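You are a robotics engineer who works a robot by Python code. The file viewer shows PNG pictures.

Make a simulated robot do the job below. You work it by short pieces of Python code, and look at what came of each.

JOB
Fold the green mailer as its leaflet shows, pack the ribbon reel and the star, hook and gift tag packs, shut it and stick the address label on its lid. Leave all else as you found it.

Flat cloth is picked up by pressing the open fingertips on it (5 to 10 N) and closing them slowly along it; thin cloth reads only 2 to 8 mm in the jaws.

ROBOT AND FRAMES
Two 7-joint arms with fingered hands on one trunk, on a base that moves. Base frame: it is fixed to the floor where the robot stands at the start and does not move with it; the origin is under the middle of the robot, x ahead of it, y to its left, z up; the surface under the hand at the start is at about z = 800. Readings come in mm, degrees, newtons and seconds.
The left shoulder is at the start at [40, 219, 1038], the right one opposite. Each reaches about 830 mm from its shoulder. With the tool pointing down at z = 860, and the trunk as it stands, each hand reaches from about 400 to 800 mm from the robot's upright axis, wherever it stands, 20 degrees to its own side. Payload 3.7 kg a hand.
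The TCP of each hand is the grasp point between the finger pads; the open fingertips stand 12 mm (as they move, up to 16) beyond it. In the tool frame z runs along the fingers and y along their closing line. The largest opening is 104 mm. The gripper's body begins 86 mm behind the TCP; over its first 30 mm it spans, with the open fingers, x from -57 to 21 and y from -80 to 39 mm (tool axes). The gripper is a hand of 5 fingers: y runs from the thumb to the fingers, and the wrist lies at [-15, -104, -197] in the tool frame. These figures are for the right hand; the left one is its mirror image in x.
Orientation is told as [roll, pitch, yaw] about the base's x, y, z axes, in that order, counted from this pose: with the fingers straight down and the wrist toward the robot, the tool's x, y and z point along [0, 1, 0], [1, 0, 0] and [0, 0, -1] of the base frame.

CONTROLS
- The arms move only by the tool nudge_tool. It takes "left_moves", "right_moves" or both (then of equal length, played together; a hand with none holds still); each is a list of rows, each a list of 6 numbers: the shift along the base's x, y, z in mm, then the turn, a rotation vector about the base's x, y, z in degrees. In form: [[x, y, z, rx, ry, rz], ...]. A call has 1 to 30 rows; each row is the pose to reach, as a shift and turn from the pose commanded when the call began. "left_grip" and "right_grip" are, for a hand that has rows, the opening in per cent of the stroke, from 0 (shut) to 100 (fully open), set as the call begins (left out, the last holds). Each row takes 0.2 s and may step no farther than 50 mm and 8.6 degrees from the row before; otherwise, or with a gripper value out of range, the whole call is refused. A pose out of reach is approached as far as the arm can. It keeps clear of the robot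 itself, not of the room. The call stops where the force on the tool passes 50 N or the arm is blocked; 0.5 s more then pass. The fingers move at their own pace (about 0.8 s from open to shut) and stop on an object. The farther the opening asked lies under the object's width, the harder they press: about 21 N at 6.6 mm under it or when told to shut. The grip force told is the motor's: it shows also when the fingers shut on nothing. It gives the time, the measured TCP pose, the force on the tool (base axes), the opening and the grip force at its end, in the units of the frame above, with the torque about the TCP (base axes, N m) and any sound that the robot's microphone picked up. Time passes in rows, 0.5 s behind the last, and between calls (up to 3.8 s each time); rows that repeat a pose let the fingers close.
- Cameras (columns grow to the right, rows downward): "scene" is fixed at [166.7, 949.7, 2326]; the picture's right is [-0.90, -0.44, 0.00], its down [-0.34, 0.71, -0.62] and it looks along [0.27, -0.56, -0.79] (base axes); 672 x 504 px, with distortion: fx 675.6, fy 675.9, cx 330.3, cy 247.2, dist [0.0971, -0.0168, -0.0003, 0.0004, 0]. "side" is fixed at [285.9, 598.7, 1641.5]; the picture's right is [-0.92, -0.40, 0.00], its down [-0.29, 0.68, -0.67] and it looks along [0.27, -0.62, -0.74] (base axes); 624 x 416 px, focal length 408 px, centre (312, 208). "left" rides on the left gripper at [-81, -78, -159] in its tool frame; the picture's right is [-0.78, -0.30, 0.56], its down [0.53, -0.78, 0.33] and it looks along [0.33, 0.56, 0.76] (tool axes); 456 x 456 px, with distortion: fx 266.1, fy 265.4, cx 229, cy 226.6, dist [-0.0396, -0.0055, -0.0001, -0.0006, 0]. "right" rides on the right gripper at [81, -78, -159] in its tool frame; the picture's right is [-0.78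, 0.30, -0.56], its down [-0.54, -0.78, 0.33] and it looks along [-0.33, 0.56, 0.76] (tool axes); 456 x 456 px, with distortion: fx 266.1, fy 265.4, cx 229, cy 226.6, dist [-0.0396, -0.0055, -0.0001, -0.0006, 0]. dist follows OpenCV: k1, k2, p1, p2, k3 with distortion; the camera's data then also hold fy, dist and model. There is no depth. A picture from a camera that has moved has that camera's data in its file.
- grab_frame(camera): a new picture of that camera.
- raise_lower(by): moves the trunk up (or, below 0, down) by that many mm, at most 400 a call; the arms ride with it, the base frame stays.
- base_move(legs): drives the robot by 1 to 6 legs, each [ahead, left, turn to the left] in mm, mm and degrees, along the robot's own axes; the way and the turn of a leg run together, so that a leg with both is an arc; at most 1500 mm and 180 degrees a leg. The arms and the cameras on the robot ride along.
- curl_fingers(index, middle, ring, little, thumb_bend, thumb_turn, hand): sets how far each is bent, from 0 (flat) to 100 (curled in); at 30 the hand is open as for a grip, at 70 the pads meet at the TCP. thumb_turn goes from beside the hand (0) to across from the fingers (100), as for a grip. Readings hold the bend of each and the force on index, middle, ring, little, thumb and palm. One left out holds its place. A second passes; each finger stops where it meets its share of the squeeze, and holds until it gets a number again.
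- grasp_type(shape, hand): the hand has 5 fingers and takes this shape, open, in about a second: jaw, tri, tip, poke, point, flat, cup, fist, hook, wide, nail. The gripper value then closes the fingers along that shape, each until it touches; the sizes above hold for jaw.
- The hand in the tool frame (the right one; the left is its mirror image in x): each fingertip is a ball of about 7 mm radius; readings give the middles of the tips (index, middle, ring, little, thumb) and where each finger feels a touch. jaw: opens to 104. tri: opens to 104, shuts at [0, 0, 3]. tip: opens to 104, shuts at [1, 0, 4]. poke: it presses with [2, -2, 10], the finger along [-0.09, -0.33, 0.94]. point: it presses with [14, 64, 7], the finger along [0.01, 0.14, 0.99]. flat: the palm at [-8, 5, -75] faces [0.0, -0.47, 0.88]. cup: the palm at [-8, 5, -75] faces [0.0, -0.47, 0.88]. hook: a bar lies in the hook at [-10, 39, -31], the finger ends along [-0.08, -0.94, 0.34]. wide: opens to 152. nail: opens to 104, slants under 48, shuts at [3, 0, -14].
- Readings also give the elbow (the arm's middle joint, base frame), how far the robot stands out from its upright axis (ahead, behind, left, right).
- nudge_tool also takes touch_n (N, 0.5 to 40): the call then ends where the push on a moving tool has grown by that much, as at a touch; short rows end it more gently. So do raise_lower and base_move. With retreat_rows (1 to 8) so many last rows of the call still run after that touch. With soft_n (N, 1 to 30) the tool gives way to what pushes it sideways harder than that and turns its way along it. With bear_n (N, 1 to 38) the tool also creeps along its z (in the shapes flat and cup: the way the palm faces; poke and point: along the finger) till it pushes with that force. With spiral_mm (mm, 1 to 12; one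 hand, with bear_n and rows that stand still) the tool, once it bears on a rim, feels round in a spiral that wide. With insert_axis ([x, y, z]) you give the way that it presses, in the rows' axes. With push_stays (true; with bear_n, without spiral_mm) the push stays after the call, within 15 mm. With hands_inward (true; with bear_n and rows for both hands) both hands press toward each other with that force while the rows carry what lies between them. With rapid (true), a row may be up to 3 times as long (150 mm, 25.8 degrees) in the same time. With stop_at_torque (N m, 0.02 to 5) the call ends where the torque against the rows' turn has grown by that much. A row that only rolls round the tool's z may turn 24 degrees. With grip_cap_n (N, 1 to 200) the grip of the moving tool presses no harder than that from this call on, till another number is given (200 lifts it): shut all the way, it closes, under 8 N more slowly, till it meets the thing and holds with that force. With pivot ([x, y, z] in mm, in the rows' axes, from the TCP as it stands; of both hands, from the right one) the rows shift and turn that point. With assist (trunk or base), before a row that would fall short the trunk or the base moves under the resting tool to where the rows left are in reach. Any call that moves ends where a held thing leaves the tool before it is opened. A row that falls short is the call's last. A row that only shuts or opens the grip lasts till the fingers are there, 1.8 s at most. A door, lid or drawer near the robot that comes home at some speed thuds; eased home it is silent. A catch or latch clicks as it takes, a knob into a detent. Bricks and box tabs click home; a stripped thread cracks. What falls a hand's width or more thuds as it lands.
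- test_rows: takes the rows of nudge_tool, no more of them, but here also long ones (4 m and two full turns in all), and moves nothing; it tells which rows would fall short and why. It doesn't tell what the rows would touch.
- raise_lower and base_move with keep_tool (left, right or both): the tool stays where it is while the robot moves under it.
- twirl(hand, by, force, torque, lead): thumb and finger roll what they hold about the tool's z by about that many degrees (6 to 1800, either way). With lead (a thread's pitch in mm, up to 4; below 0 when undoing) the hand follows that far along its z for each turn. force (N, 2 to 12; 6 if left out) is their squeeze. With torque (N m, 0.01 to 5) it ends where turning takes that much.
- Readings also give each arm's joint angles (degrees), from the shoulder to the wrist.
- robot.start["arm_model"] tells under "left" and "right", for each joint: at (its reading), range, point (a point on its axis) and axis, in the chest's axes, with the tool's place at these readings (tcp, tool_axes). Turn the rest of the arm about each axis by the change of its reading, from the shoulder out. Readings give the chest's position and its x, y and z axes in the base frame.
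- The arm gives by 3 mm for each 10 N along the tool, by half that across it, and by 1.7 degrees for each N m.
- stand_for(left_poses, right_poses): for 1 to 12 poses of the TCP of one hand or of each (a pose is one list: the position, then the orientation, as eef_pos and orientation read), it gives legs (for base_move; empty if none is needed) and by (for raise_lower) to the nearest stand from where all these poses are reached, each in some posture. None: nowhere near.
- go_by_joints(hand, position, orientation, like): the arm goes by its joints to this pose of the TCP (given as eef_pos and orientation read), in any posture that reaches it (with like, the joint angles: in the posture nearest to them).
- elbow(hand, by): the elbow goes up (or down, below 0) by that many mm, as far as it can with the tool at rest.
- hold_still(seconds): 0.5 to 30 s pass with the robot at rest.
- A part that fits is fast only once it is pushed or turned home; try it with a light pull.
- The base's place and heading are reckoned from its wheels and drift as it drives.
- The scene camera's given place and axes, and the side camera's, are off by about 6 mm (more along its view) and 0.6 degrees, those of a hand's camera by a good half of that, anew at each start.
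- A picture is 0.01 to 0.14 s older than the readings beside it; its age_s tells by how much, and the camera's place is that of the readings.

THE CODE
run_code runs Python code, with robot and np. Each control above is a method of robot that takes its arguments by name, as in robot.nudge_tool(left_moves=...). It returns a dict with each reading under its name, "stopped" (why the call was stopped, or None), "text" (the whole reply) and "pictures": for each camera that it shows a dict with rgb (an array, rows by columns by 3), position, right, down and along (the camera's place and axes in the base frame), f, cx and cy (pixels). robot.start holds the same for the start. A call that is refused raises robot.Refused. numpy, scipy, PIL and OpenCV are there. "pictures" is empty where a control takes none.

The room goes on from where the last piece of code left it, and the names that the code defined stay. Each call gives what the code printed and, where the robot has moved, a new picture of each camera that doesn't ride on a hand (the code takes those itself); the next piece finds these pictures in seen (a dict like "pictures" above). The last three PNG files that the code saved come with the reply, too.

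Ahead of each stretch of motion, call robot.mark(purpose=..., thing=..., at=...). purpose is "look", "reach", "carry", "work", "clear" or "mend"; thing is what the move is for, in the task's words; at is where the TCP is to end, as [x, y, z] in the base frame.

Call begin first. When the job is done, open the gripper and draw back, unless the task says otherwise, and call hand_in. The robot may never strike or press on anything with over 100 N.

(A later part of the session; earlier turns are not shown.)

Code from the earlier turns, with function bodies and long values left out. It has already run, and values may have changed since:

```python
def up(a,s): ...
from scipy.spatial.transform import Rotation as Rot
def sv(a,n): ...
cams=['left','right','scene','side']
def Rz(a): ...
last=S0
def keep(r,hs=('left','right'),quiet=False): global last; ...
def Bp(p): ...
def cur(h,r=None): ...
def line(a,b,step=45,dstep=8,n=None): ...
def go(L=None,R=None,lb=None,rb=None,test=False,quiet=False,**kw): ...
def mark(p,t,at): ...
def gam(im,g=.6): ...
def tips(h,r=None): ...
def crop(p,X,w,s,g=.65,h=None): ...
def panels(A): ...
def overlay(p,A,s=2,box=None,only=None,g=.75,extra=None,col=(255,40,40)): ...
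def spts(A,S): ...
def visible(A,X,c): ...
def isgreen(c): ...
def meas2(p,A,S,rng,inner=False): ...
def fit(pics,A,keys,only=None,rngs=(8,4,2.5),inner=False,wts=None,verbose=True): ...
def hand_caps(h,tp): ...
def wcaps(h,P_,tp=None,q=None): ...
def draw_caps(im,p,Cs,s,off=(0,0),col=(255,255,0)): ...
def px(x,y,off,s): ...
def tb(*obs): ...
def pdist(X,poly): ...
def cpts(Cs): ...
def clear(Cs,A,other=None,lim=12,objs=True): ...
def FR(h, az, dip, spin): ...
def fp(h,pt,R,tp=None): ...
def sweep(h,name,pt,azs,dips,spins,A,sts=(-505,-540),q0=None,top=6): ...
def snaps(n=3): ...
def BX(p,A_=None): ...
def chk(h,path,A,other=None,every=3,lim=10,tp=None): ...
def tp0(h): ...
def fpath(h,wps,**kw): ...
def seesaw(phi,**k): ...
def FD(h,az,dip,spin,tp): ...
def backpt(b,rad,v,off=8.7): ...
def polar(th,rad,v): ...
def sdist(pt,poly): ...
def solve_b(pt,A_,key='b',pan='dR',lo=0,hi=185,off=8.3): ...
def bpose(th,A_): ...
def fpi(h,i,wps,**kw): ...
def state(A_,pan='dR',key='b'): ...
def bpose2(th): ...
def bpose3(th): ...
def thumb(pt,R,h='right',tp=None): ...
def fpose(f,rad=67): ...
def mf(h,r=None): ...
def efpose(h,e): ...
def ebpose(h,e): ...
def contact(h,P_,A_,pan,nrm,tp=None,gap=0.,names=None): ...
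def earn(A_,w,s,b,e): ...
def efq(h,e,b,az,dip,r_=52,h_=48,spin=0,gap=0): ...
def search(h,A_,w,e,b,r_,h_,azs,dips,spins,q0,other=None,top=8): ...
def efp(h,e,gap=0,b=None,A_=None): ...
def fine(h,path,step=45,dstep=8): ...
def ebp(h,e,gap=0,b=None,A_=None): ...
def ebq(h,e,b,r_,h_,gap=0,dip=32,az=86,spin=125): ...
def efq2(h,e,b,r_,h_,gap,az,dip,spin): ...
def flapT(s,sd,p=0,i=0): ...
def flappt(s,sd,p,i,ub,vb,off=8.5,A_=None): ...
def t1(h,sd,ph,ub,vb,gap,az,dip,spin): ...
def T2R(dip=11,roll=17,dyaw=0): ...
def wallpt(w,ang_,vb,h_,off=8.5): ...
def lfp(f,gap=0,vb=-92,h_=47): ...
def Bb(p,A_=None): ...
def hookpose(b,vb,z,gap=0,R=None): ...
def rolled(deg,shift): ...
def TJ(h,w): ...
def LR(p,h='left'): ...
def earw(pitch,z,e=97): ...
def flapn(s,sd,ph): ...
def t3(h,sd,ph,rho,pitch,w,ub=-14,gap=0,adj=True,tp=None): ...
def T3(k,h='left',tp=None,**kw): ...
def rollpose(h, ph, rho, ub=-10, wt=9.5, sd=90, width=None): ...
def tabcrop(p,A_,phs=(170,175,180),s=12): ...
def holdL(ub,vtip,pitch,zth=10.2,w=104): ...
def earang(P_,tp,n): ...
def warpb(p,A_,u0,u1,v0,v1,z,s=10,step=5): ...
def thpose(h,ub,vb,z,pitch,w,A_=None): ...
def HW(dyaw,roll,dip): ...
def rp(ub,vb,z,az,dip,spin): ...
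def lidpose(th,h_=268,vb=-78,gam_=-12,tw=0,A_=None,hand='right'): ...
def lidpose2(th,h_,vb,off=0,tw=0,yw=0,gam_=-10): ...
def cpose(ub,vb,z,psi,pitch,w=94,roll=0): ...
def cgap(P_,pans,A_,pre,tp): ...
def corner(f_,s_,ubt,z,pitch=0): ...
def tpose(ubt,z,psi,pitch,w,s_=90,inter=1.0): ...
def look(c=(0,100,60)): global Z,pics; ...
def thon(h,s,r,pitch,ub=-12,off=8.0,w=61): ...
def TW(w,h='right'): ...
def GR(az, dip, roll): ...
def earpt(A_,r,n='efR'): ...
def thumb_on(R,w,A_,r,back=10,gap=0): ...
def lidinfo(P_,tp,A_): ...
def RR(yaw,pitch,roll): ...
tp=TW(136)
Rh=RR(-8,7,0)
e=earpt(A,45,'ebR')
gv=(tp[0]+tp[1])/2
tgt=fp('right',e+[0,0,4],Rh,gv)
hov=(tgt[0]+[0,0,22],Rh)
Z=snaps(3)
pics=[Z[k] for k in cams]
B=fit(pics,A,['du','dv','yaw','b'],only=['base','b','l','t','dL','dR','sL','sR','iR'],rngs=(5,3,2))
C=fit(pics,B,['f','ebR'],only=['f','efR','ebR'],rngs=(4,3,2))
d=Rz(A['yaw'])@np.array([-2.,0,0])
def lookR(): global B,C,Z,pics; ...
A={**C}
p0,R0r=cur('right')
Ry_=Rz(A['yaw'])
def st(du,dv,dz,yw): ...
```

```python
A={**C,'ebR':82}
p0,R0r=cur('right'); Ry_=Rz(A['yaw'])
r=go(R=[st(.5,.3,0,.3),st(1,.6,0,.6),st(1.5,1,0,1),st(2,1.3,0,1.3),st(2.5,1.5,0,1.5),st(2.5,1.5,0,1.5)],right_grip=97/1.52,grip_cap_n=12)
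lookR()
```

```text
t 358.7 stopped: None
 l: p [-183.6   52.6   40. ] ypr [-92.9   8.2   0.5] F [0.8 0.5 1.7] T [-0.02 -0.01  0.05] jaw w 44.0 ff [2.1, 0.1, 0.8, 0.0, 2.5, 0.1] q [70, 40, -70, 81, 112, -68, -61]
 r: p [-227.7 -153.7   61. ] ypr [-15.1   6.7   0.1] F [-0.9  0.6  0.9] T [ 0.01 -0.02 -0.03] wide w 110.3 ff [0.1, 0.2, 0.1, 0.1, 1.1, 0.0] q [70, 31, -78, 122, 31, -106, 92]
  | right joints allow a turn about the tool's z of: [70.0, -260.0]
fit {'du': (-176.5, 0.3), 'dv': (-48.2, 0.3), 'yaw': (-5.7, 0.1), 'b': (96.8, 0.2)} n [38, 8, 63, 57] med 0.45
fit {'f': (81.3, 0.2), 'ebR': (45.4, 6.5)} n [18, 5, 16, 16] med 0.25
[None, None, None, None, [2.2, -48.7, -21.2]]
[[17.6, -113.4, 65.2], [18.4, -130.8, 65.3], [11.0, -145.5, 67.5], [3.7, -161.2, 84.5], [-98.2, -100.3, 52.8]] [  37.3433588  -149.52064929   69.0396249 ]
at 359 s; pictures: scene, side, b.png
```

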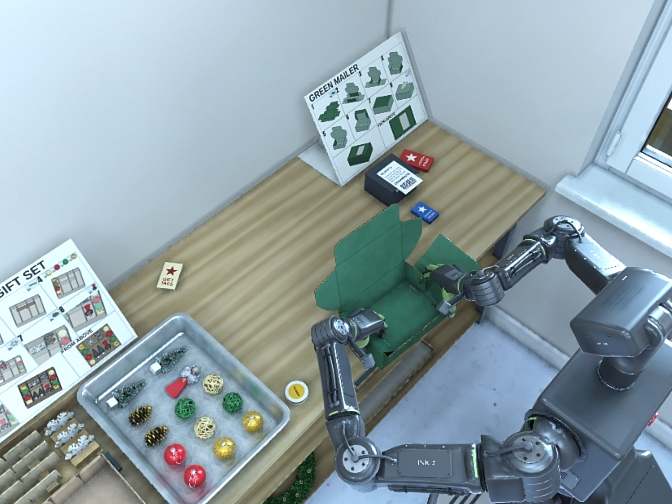

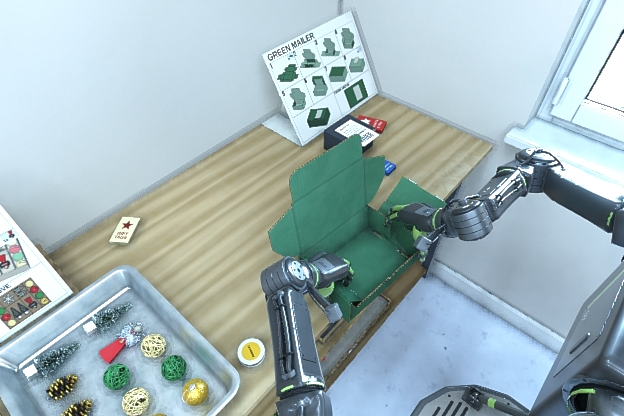

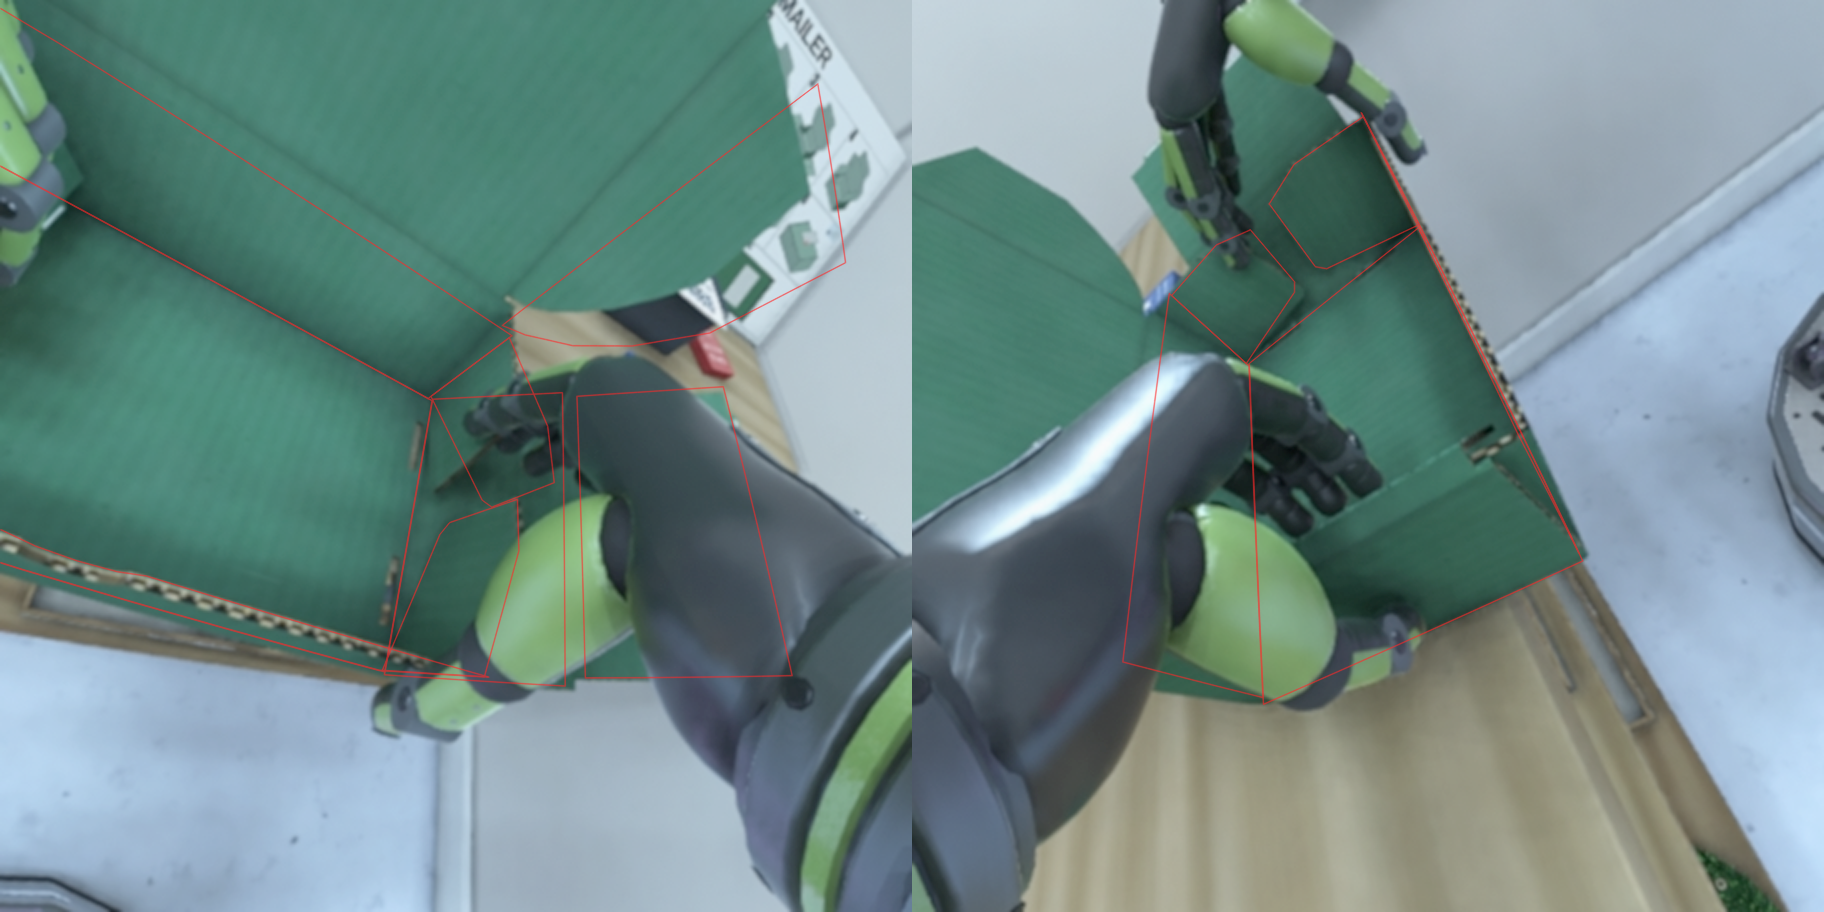

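```python
B=fit(pics,{**A,'b':81,'du':-177,'dv':-48,'yaw':-5.7},['du','dv','yaw','b'],only=['base','b','l','t','dL','dR','sL','sR','iR'],rngs=(7,4,3,2))
C=fit(pics,{**B,'ebR':80},['f','sR'],only=['f','sR','iR'],rngs=(4,3,2))
print(np.array([Bb(t,B) for t in tips('right')]).round(1).tolist(), [Bb(earpt(C,r_,'ebR'),C).round(1) for r_ in (45,74)])
print(np.array([Bb(t,B) for t in tips('left')]).round(1).tolist())
sv(np.hstack([overlay(Z['right'],C,5,(170,140,350,320),only=['f','base','b','efR','ebR']),gam(up(Z['left']['rgb'][20:170,90:270],6),.6)]),'b.png')
sv(np.hstack([crop(Z['side'],BX([0,-120,60],B),110,8),crop(Z['scene'],BX([0,-120,60],B),110,8)]),'a.png')
```

```text
fit {'du': (-176.1, 0.4), 'dv': (-48.1, 0.3), 'yaw': (-6.2, 0.1), 'b': (80.2, 0.1)} n [29, 10, 87, 76] med 0.47
fit {'f': (80.9, 0.3), 'sR': (46.6, 0.4)} n [29, 7, 38, 32] med 0.5
[[18.1, -113.4, 65.2], [19.0, -130.8, 65.3], [11.7, -145.6, 67.5], [4.6, -161.4, 84.5], [-97.8, -101.3, 52.8]] [array([  46.2, -125.6,   79.9]), array([  16. , -130.7,   72.3])]
[[-22.6, 69.3, 40.3], [-5.3, 67.1, 40.4], [10.6, 71.8, 44.3], [25.3, 76.8, 56.5], [-19.1, 125.0, 34.1]]
at 359 s; pictures: b.png, a.png
```

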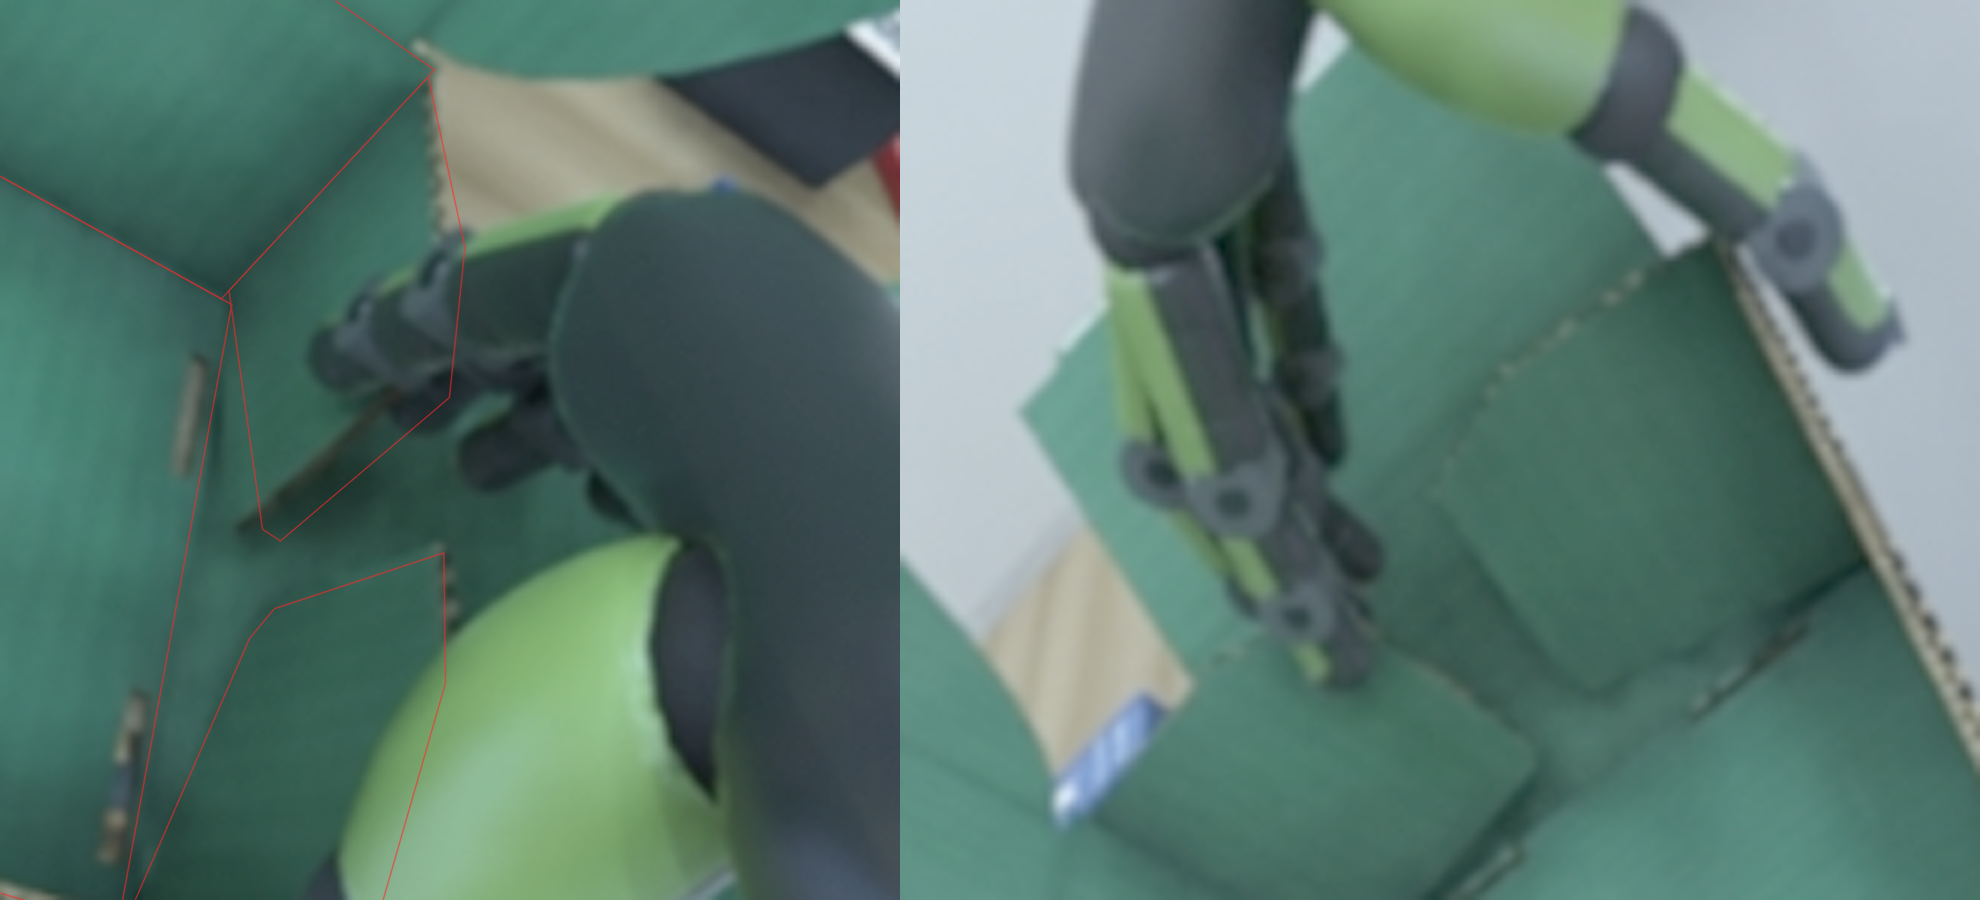

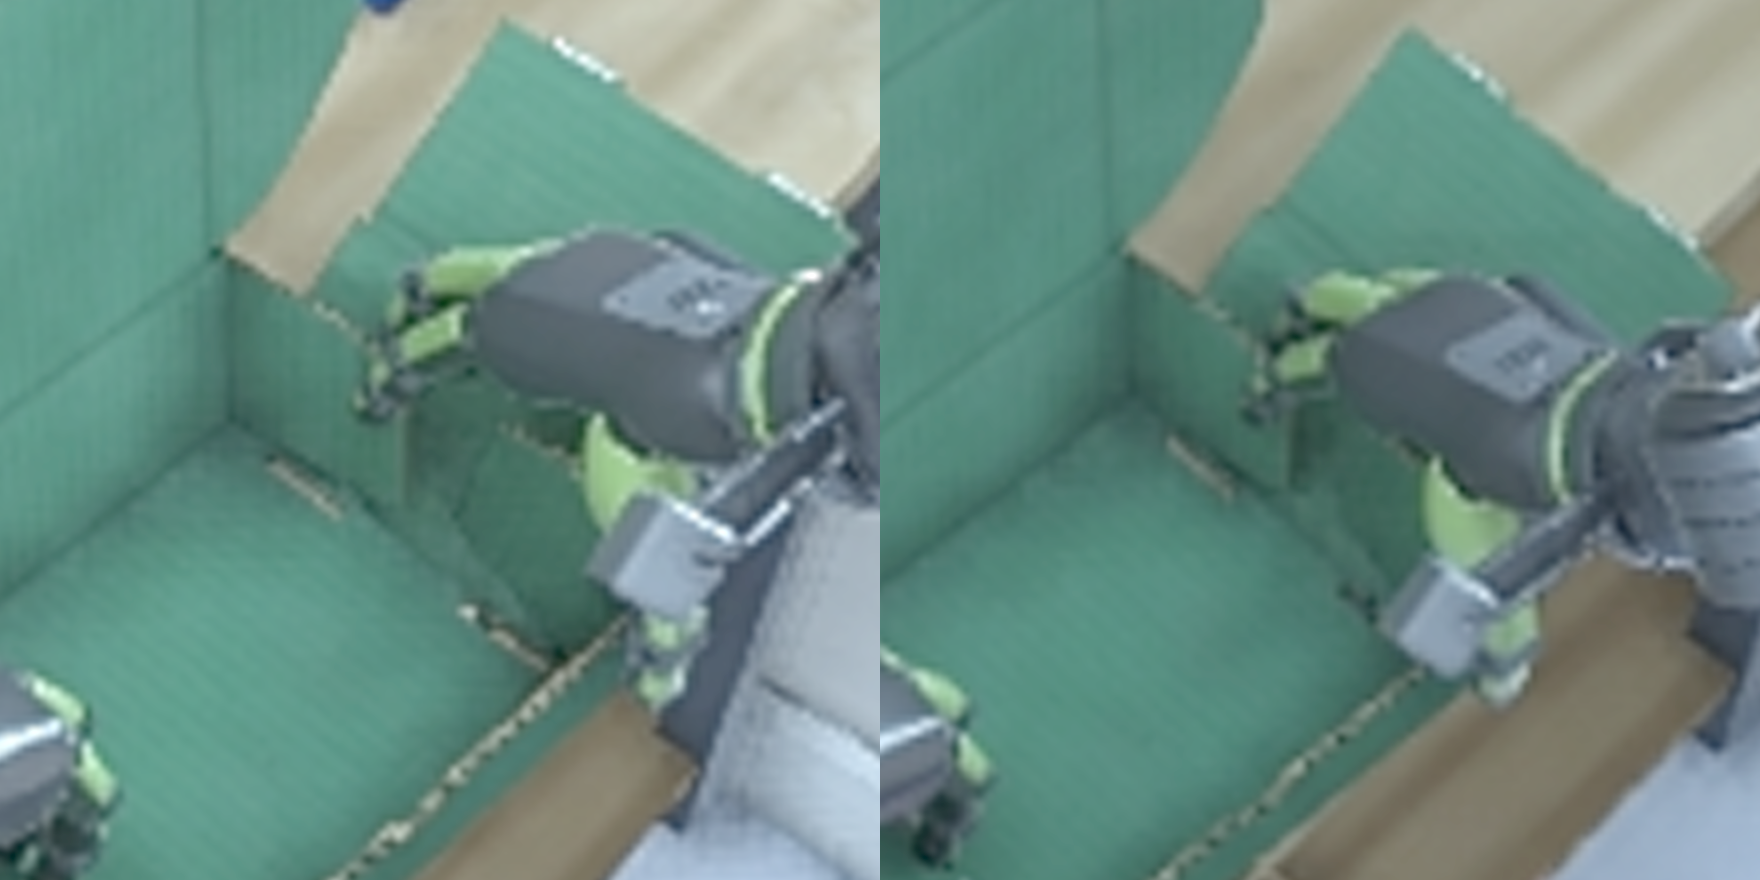

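```python
A={**C,'ebR':88}
tp=np.array([[7,74,-8],[-10.7,74.4,-6.2],[-28.2,76,-10.8],[-43.8,70.9,-31],[0,-75,-8.3]])
Rh=RR(-7.5,6,35)
e=Bb(earpt(A,45,'ebR'),A); print(e)
tgt=fp('right',BX([e[0],e[1]-8.5,e[2]-5],A),Rh,tp[1])
print(np.array([Bb(t,A) for t in tp@tgt[1].T+tgt[0]]).round(1)); print(clear(wcaps('right',tgt,tp),A,wcaps('left',cur('left'))))
Ry_=Rz(A['yaw'])
w1=(tgt[0]+Ry_@[-1,-10,5],Rh); w2=(tgt[0]+Ry_@[-1,0,4],Rh)
p0,R0r=cur('right')
PR=[(p0+[-1,-2,7],R0r)]+line((p0+[-1,-2,7],R0r),w1,n=5)+line(w1,w2,n=2)
for k in PR: print(np.array([Bb(t,A) for t in (tp@k[1].T+k[0])[[0,1,4]]]).round().tolist(),clear(wcaps('right',k,tp),{**A,'ebR':78},lim=3))
print(go(R=PR,test=True))
```

```text
[  45.55559582 -119.37716023   80.00064525]
[[  45.7 -114.3   86.5]
 [  45.6 -127.9   75. ]
 [  45.6 -145.    68.9]
 [  36.6 -168.4   76. ]
 [-101.6 -100.9   67.2]]
{'t3-f': -0.5, 'i3-ebR': 0.1, 't2-f': 0.2, 'm3-ebR': 0.3, 't2-efR': 3.1, 't3-efR': 3.9, 'palm-iR': 5.8}
[[32.0, -117.0, 85.0], [30.0, -135.0, 83.0], [-115.0, -101.0, 67.0]] {'m3-ebR': -0.3}
[[35.0, -118.0, 86.0], [33.0, -136.0, 82.0], [-113.0, -103.0, 69.0]] {'m3-ebR': -0.3}
[[37.0, -120.0, 88.0], [36.0, -136.0, 82.0], [-110.0, -105.0, 70.0]] {'m3-ebR': 0.0}
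[[40.0, -121.0, 89.0], [39.0, -137.0, 81.0], [-108.0, -107.0, 71.0]] {'m3-ebR': 0.5}
[[42.0, -123.0, 90.0], [42.0, -138.0, 81.0], [-105.0, -109.0, 72.0]] {'m3-ebR': 1.2}
[[45.0, -124.0, 92.0], [45.0, -138.0, 80.0], [-103.0, -111.0, 72.0]] {'palm-iR': 1.2, 't3-f': 1.9, 'm3-ebR': 1.9}
[[45.0, -119.0, 91.0], [45.0, -133.0, 80.0], [-103.0, -106.0, 72.0]] {'m3-ebR': -3.0, 't3-f': 1.7}
[[45.0, -114.0, 91.0], [45.0, -128.0, 79.0], [-103.0, -101.0, 71.0]] {'m3-ebR': -7.9, 't3-f': 1.6}
every row is in reach
right fingertips at the last pose, as now bent (base frame): [[395.0, -70.0, 880.0], [391.0, -84.0, 870.0], [381.0, -95.0, 863.0], [366.0, -113.0, 868.0], [294.0, -14.0, 865.0]]
at 359 s; pictures: scene, side
```

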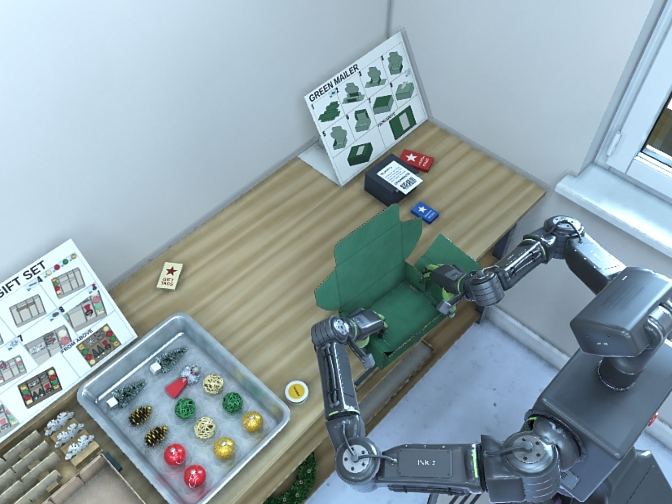

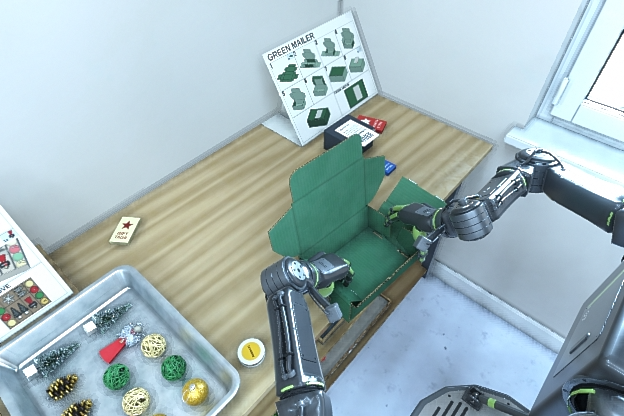

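```python
w1=(tgt[0]+Ry_@[-1.5,-9,2.5],Rh); w2=(tgt[0]+Ry_@[-1.5,0,1.5],Rh)
PR=[(p0+[-1,-2,4],R0r)]+line((p0+[-1,-2,4],R0r),w1,n=5)+line(w1,w2,n=2)
mark('mend','front wall and back ear of the mailer',tgt[0])
r=go(R=PR,right_grip=136/1.52,grip_cap_n=14)
def lookR(b0=None,eb=88):
    global Z,pics,B,C
    Z=snaps(3); pics=[Z[k] for k in cams]; best=None
    B=fit(pics,{**A,'b':b0 or A['b']},['du','dv','yaw','b'],only=['base','b','l','t','dL','dR','sL','sR','iR'],rngs=(7,4,3,2))
    C=fit(pics,{**B,'ebR':eb},['f'],only=['f'],rngs=(6,4,3,2))
    print(last.get('right_touch')); print(np.array([Bb(t,B) for t in tips('right')]).round(1).tolist(), Bb(earpt(C,45,'ebR'),C))
    sv(np.hstack([overlay(Z['right'],C,2,only=['f','base','b','efR','ebR','sR','iR','dR']),overlay(Z['left'],C,2,only=['f','base','b','efR','ebR','dR'])]),'b.png')
    sv(np.hstack([crop(Z['right'],tips('right')[0],90,10),crop(Z['left'],tips('right')[0],90,10)]),'a.png')
lookR()
```

```text
t 360.7 stopped: None
 l: p [-183.8   53.1   39.8] ypr [-92.9   8.1   0.5] F [-0.1  1.3  1.8] T [-0.03 -0.04  0.04] jaw w 43.9 ff [1.9, 0.5, 0.0, 0.0, 2.4, 0.1] q [70, 40, -70, 81, 112, -68, -61]
 r: p [-216.2 -151.    70.8] ypr [-14.    6.2  35. ] F [ 0.2 -0.9  0.8] T [-0.02 -0.01 -0.03] wide w 135.6 ff [0.0, 0.1, 0.1, 0.0, 0.0, 0.0] q [54, 51, -66, 129, 26, -66, 102]
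  | right joints allow a turn about the tool's z of: [90.0, -360.0]
fit {'du': (-175.5, 0.4), 'dv': (-47.8, 0.3), 'yaw': (-5.8, 0.1), 'b': (80.1, 0.1)} n [22, 25, 94, 74] med 0.5
fit {'f': (81.3, 0.2)} n [21, 12, 16, 14] med 0.53
None
[[42.8, -116.0, 88.1], [42.3, -130.0, 77.3], [41.2, -145.5, 71.4], [33.5, -170.3, 79.5], [-106.3, -99.3, 68.6]] [  45.59295918 -119.37716023   80.01598198]
at 361 s; pictures: scene, side, b.png, a.png
```

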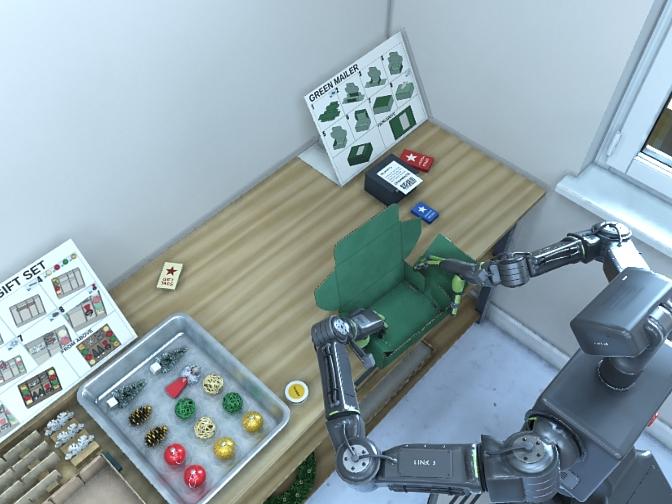

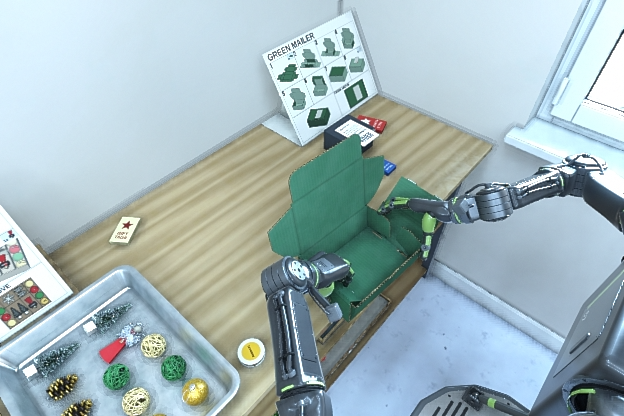

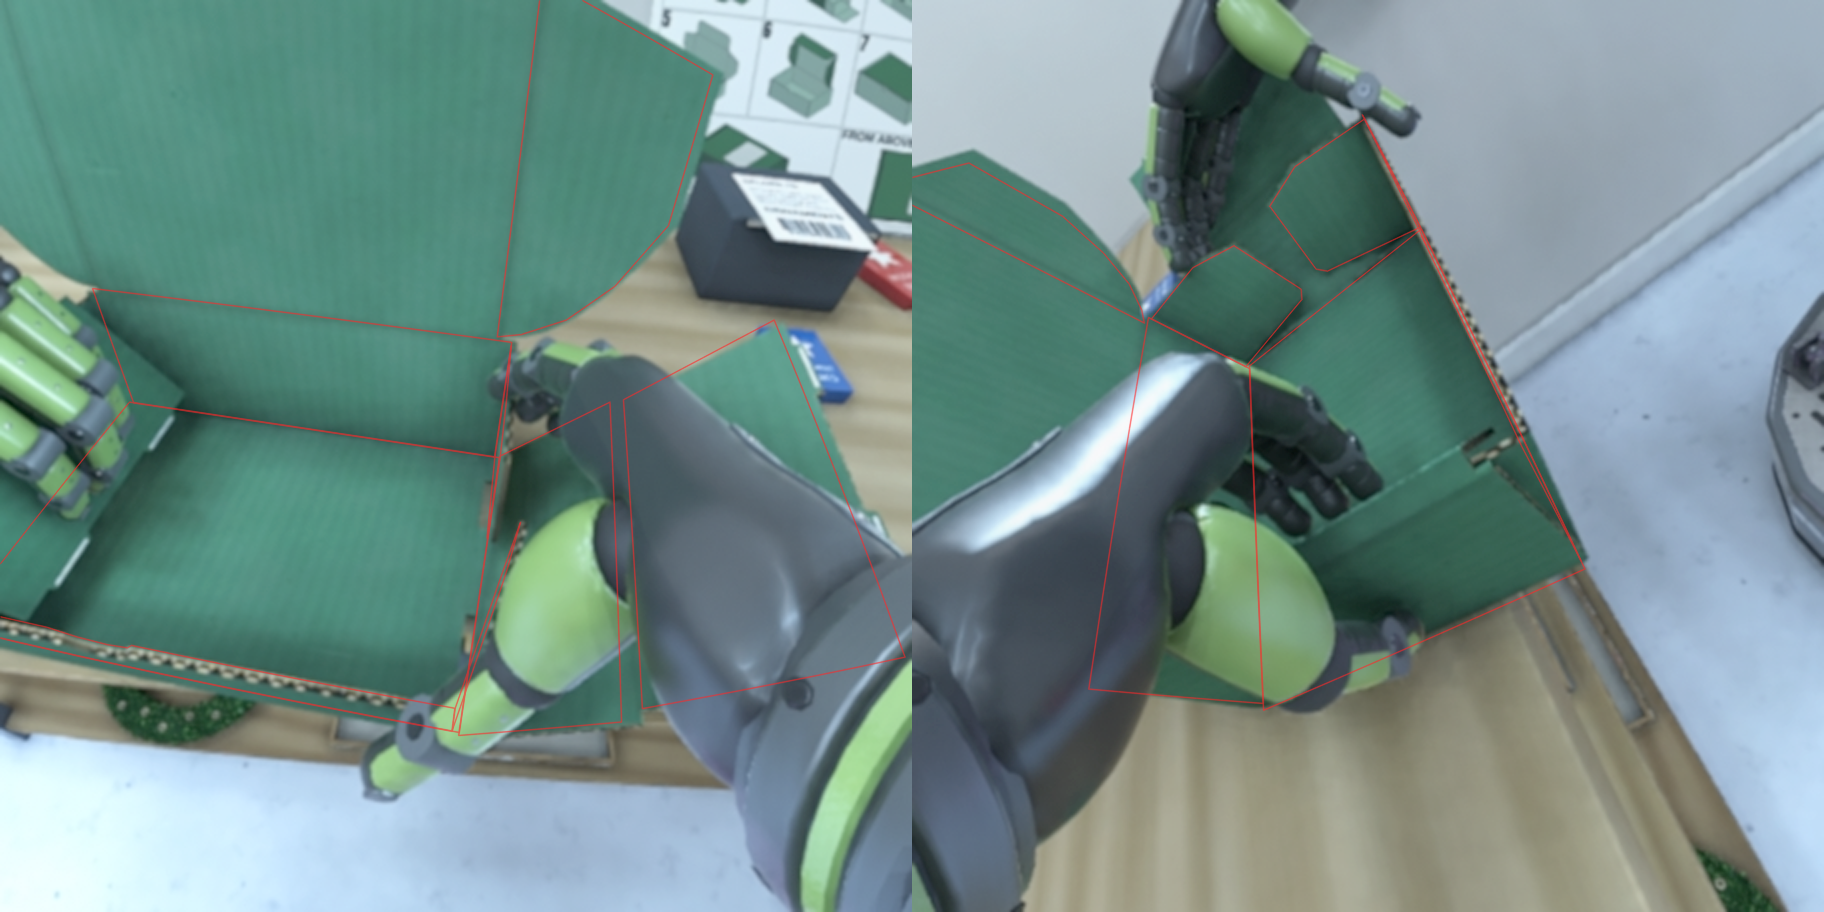

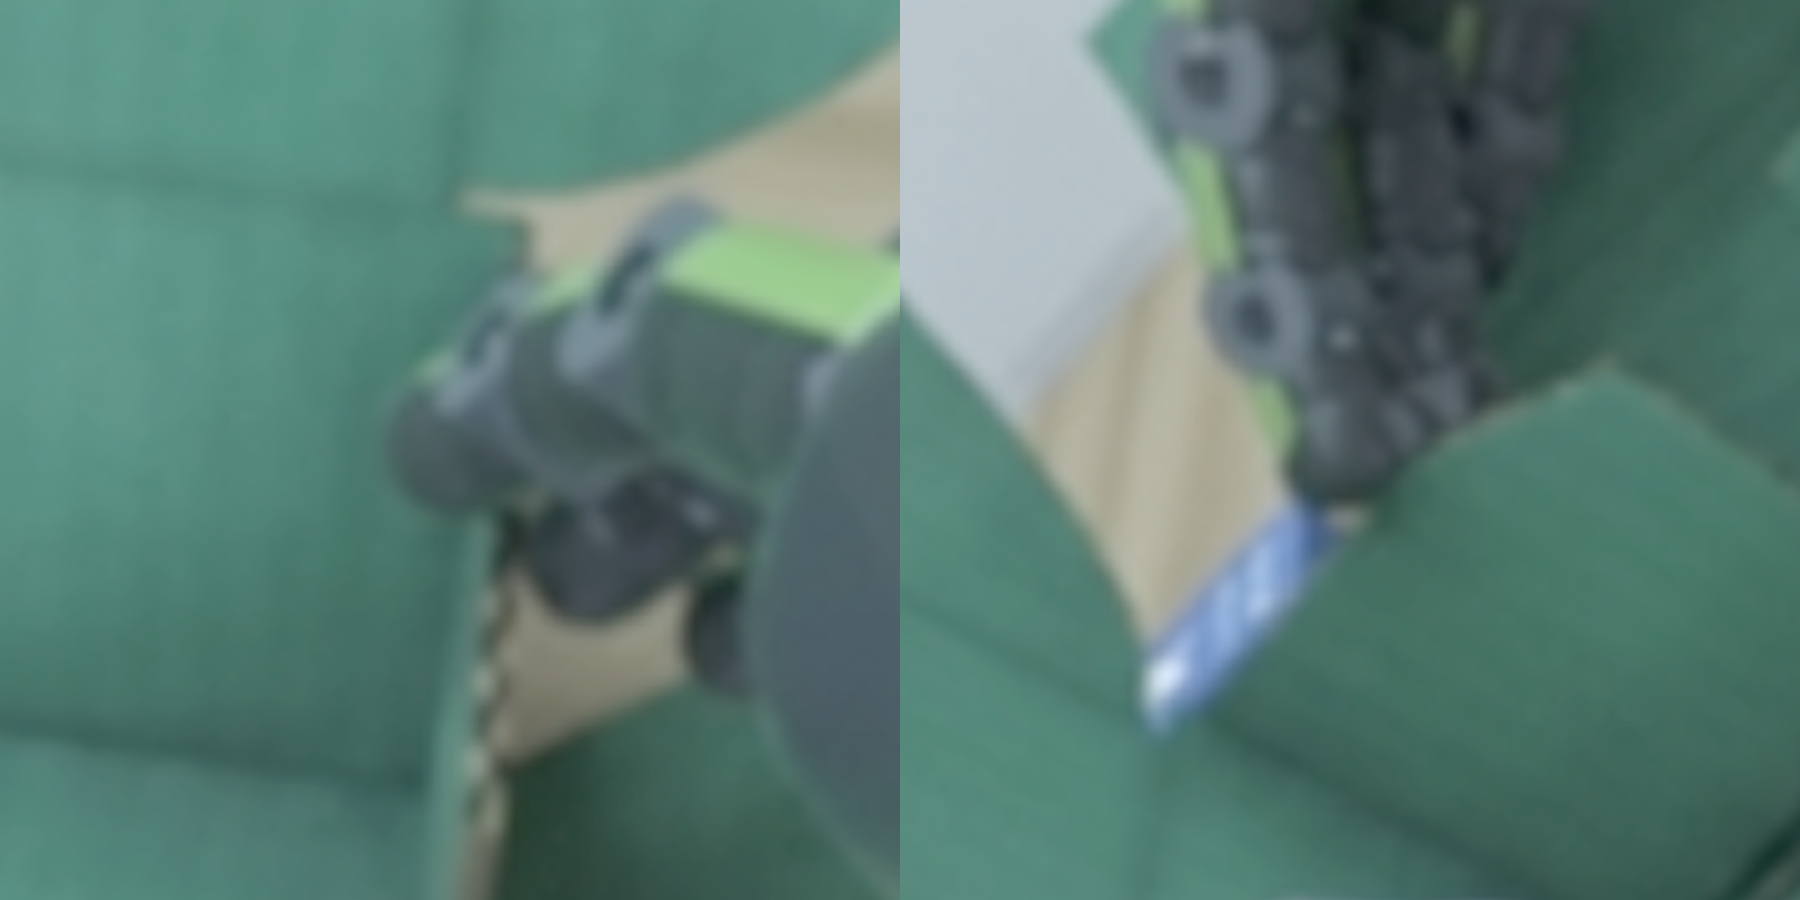

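```python
A={**C}
p0,R0r=cur('right'); Ry_=Rz(A['yaw'])
mark('work','front wall and back ear of the mailer',p0+[4,-3,-8])
r=go(R=[st(2,0,-1,0),st(4,0,-3,0),st(4,0,-5.5,0),st(4,0,-8,0)])
print(last.get('right_touch'))
p0,R0r=cur('right')
r=go(R=[st(0,-.7,-.5,0),st(0,-1.5,-1,0),st(0,-2,-1.5,0),st(0,-2.5,-2,0),st(0,-2.5,-2,0)],right_grip=118/1.52)
lookR(86)
```

```text
t 362.0 stopped: None
 l: p [-183.8   52.8   39.9] ypr [-92.9   8.1   0.5] F [1.3 1.2 0.8] T [-0.04  0.04 -0.01] jaw w 44.0 ff [1.5, 0.5, 0.2, 0.0, 2.8, 0.0] q [70, 40, -70, 81, 112, -68, -61]
 r: p [-212.8 -151.4   64.9] ypr [-13.8   5.9  35. ] F [-4.7 -0.8  7.3] T [-0.04  0.26  0.07] wide w 139.3 ff [0.7, 0.5, 0.0, 0.0, 6.6, 0.1] q [54, 51, -66, 128, 26, -65, 101]
  | right joints allow a turn about the tool's z of: [90.0, -350.0]
[[1.3, 75.1, -6.8], [-6.7, 74.8, -3.4], None, None, [-3.6, -58.8, -24.0]]
t 363.5 stopped: None
 l: p [-183.5   53.1   40.1] ypr [-92.9   8.1   0.5] F [0.4 1.  1.8] T [ 0.03 -0.01  0.05] jaw w 42.6 ff [1.2, 0.5, 0.1, 0.0, 3.2, 0.1] q [70, 40, -70, 81, 112, -68, -61]
 r: p [-212.  -152.    60.8] ypr [-14.1   6.4  34.9] F [-0.5 -1.4  1.9] T [-0.05 -0.14 -0.04] wide w 124.3 ff [1.6, 1.8, 0.1, 0.1, 0.0, 0.0] q [53, 51, -67, 128, 25, -64, 102]
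  | right joints allow a turn about the tool's z of: [100.0, -350.0]
fit {'du': (-172.0, 0.3), 'dv': (-47.0, 0.4), 'yaw': (-3.4, 0.1), 'b': (87.6, 0.1)} n [41, 33, 97, 83] med 0.52
fit {'f': (82.4, 0.3)} n [23, 19, 19, 23] med 0.5
[[0.3, 67.8, -7.4], [-7.6, 70.9, 2.7], None, None, None]
[[30.4, -115.0, 73.6], [33.4, -130.9, 64.9], [27.2, -142.7, 54.6], [18.7, -165.3, 60.7], [-98.8, -97.7, 55.9]] [  35.6412112  -119.37716023   75.15249101]
at 364 s; pictures: scene, side, b.png, a.png
```

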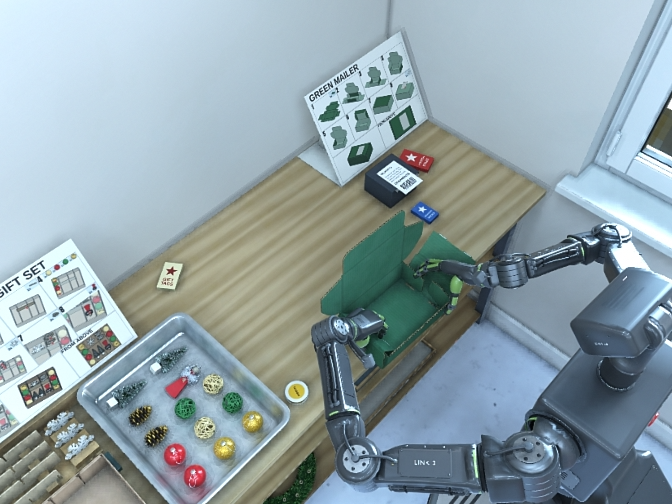

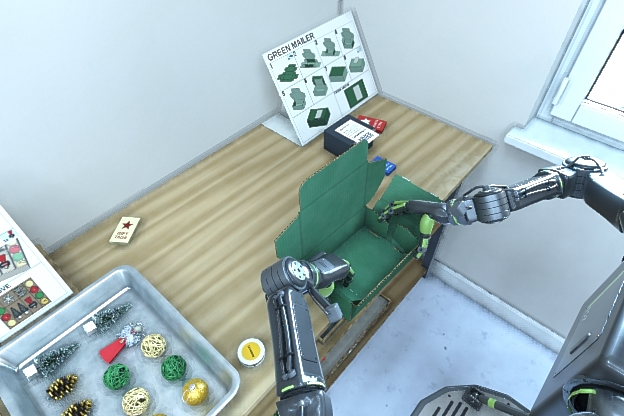

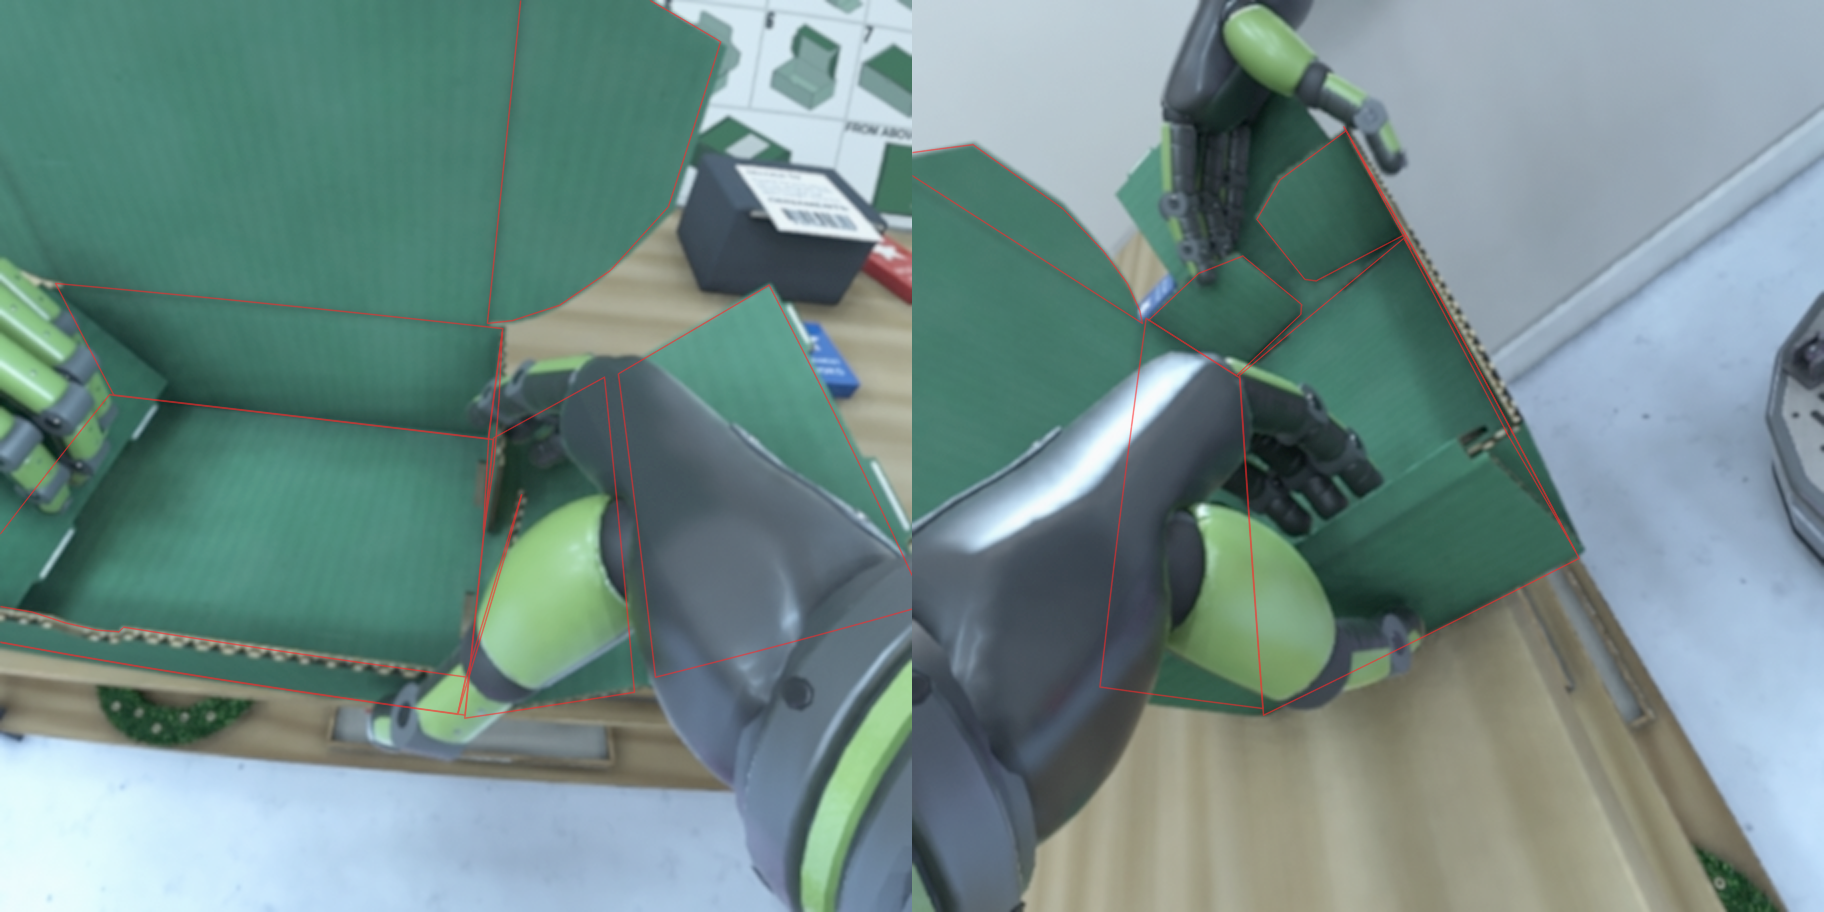

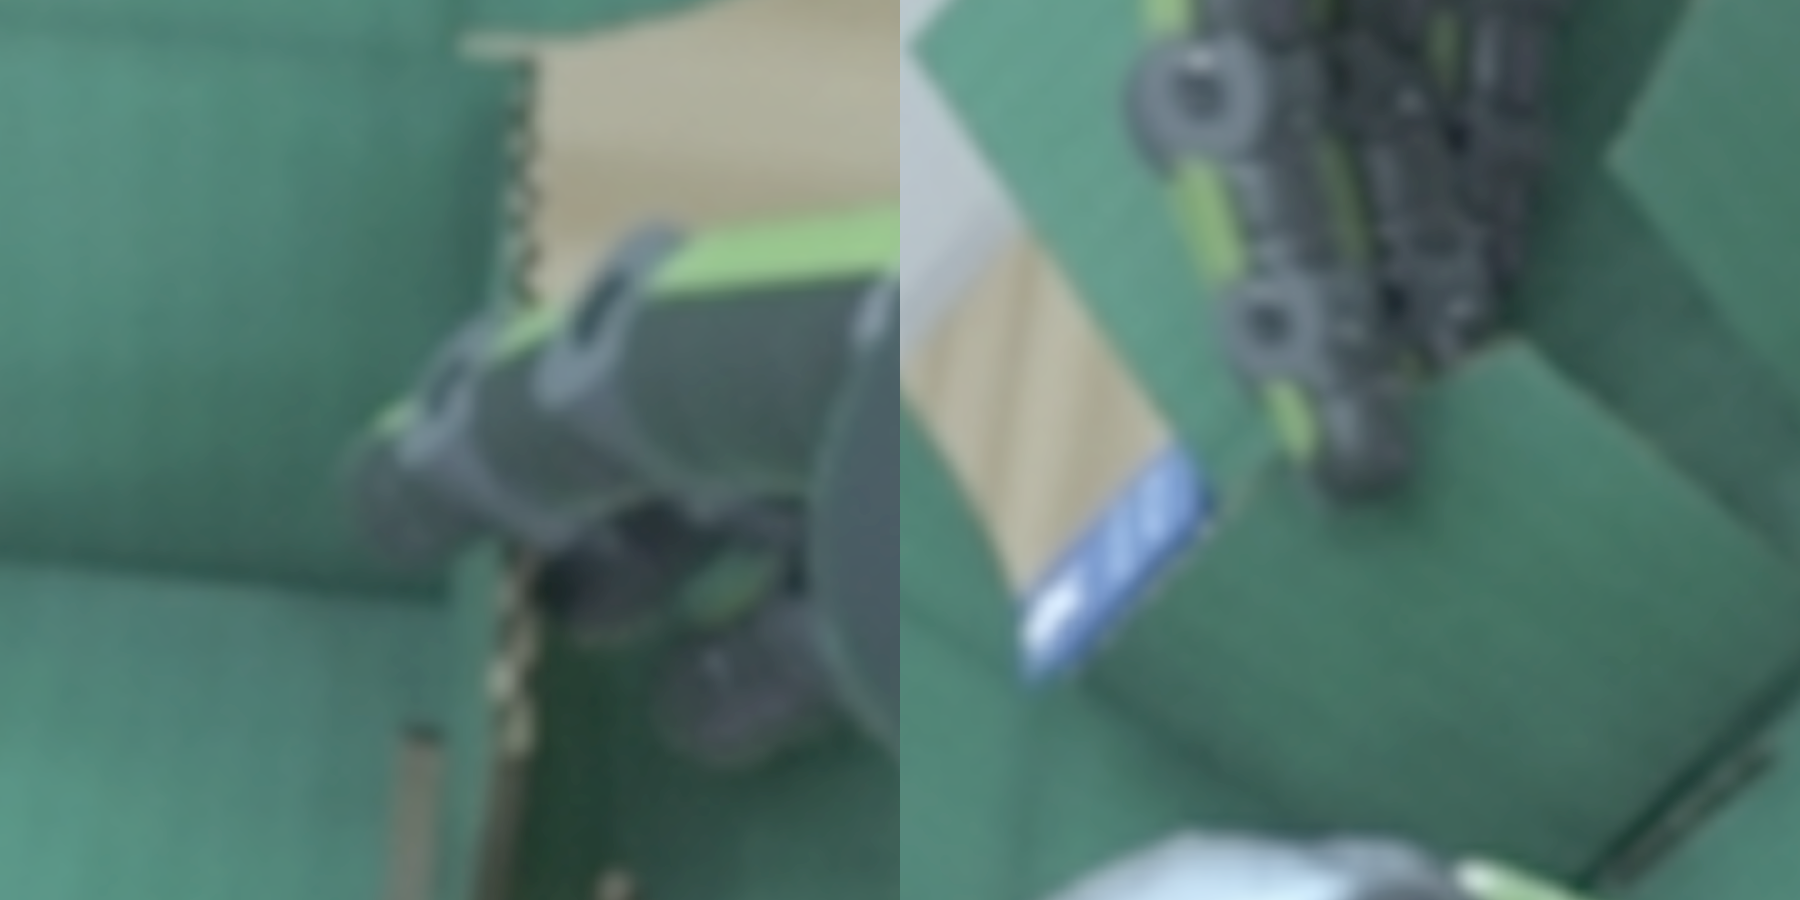

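```python
A={**C}
p0,R0r=cur('right'); Ry_=Rz(A['yaw']); piv=BX([-30,-121,74],A); ax=Ry_@np.array([1.,0,0])
def st2(du,dv,dz,rl):
    Q=Rot.from_rotvec(ax*np.radians(rl)).as_matrix(); return (piv+Q@(p0-piv)+Ry_@np.array([du,dv,dz]),Q@R0r)
r=go(R=[st2(0,0,-1,2),st2(.5,0,-2,4),st2(1,0,-3,6),st2(1.5,-.5,-4,7),st2(2,-1,-4,7),st2(2,-1.5,-4,7)],right_grip=108/1.52)
lookR(89)
```

```text
t 365.3 stopped: None
 l: p [-183.6   52.6   39.5] ypr [-92.9   8.1   0.5] F [0.1 0.3 1.1] T [-0.06  0.03  0.03] jaw w 44.4 ff [1.2, 0.0, 0.1, 0.0, 1.8, 0.0] q [70, 40, -70, 81, 112, -68, -61]
 r: p [-208.8 -154.    60.5] ypr [-14.7   5.3  41.8] F [-1.5 -0.3  3.8] T [-0.09 -0.15 -0.05] wide w 114.1 ff [3.0, 2.7, 0.0, 0.0, 2.8, 0.0] q [49, 53, -64, 127, 23, -56, 105]
  | right joints allow a turn about the tool's z of: [100.0, -350.0]
fit {'du': (-170.9, 0.3), 'dv': (-48.6, 0.3), 'yaw': (-2.6, 0.1), 'b': (89.6, 0.1)} n [37, 32, 94, 85] med 0.69
fit {'f': (82.4, 0.3)} n [25, 23, 18, 22] med 0.63
[[1.4, 60.1, -1.7], [-8.6, 68.0, 9.3], None, None, [0.6, -48.9, -28.4]]
[[25.5, -111.9, 70.2], [27.6, -129.2, 57.8], [19.6, -139.0, 47.0], [13.6, -161.3, 50.7], [-91.6, -93.5, 56.2]] [  33.15688345 -119.37716023   73.67371439]
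at 365 s; pictures: scene, side, b.png, a.png
```

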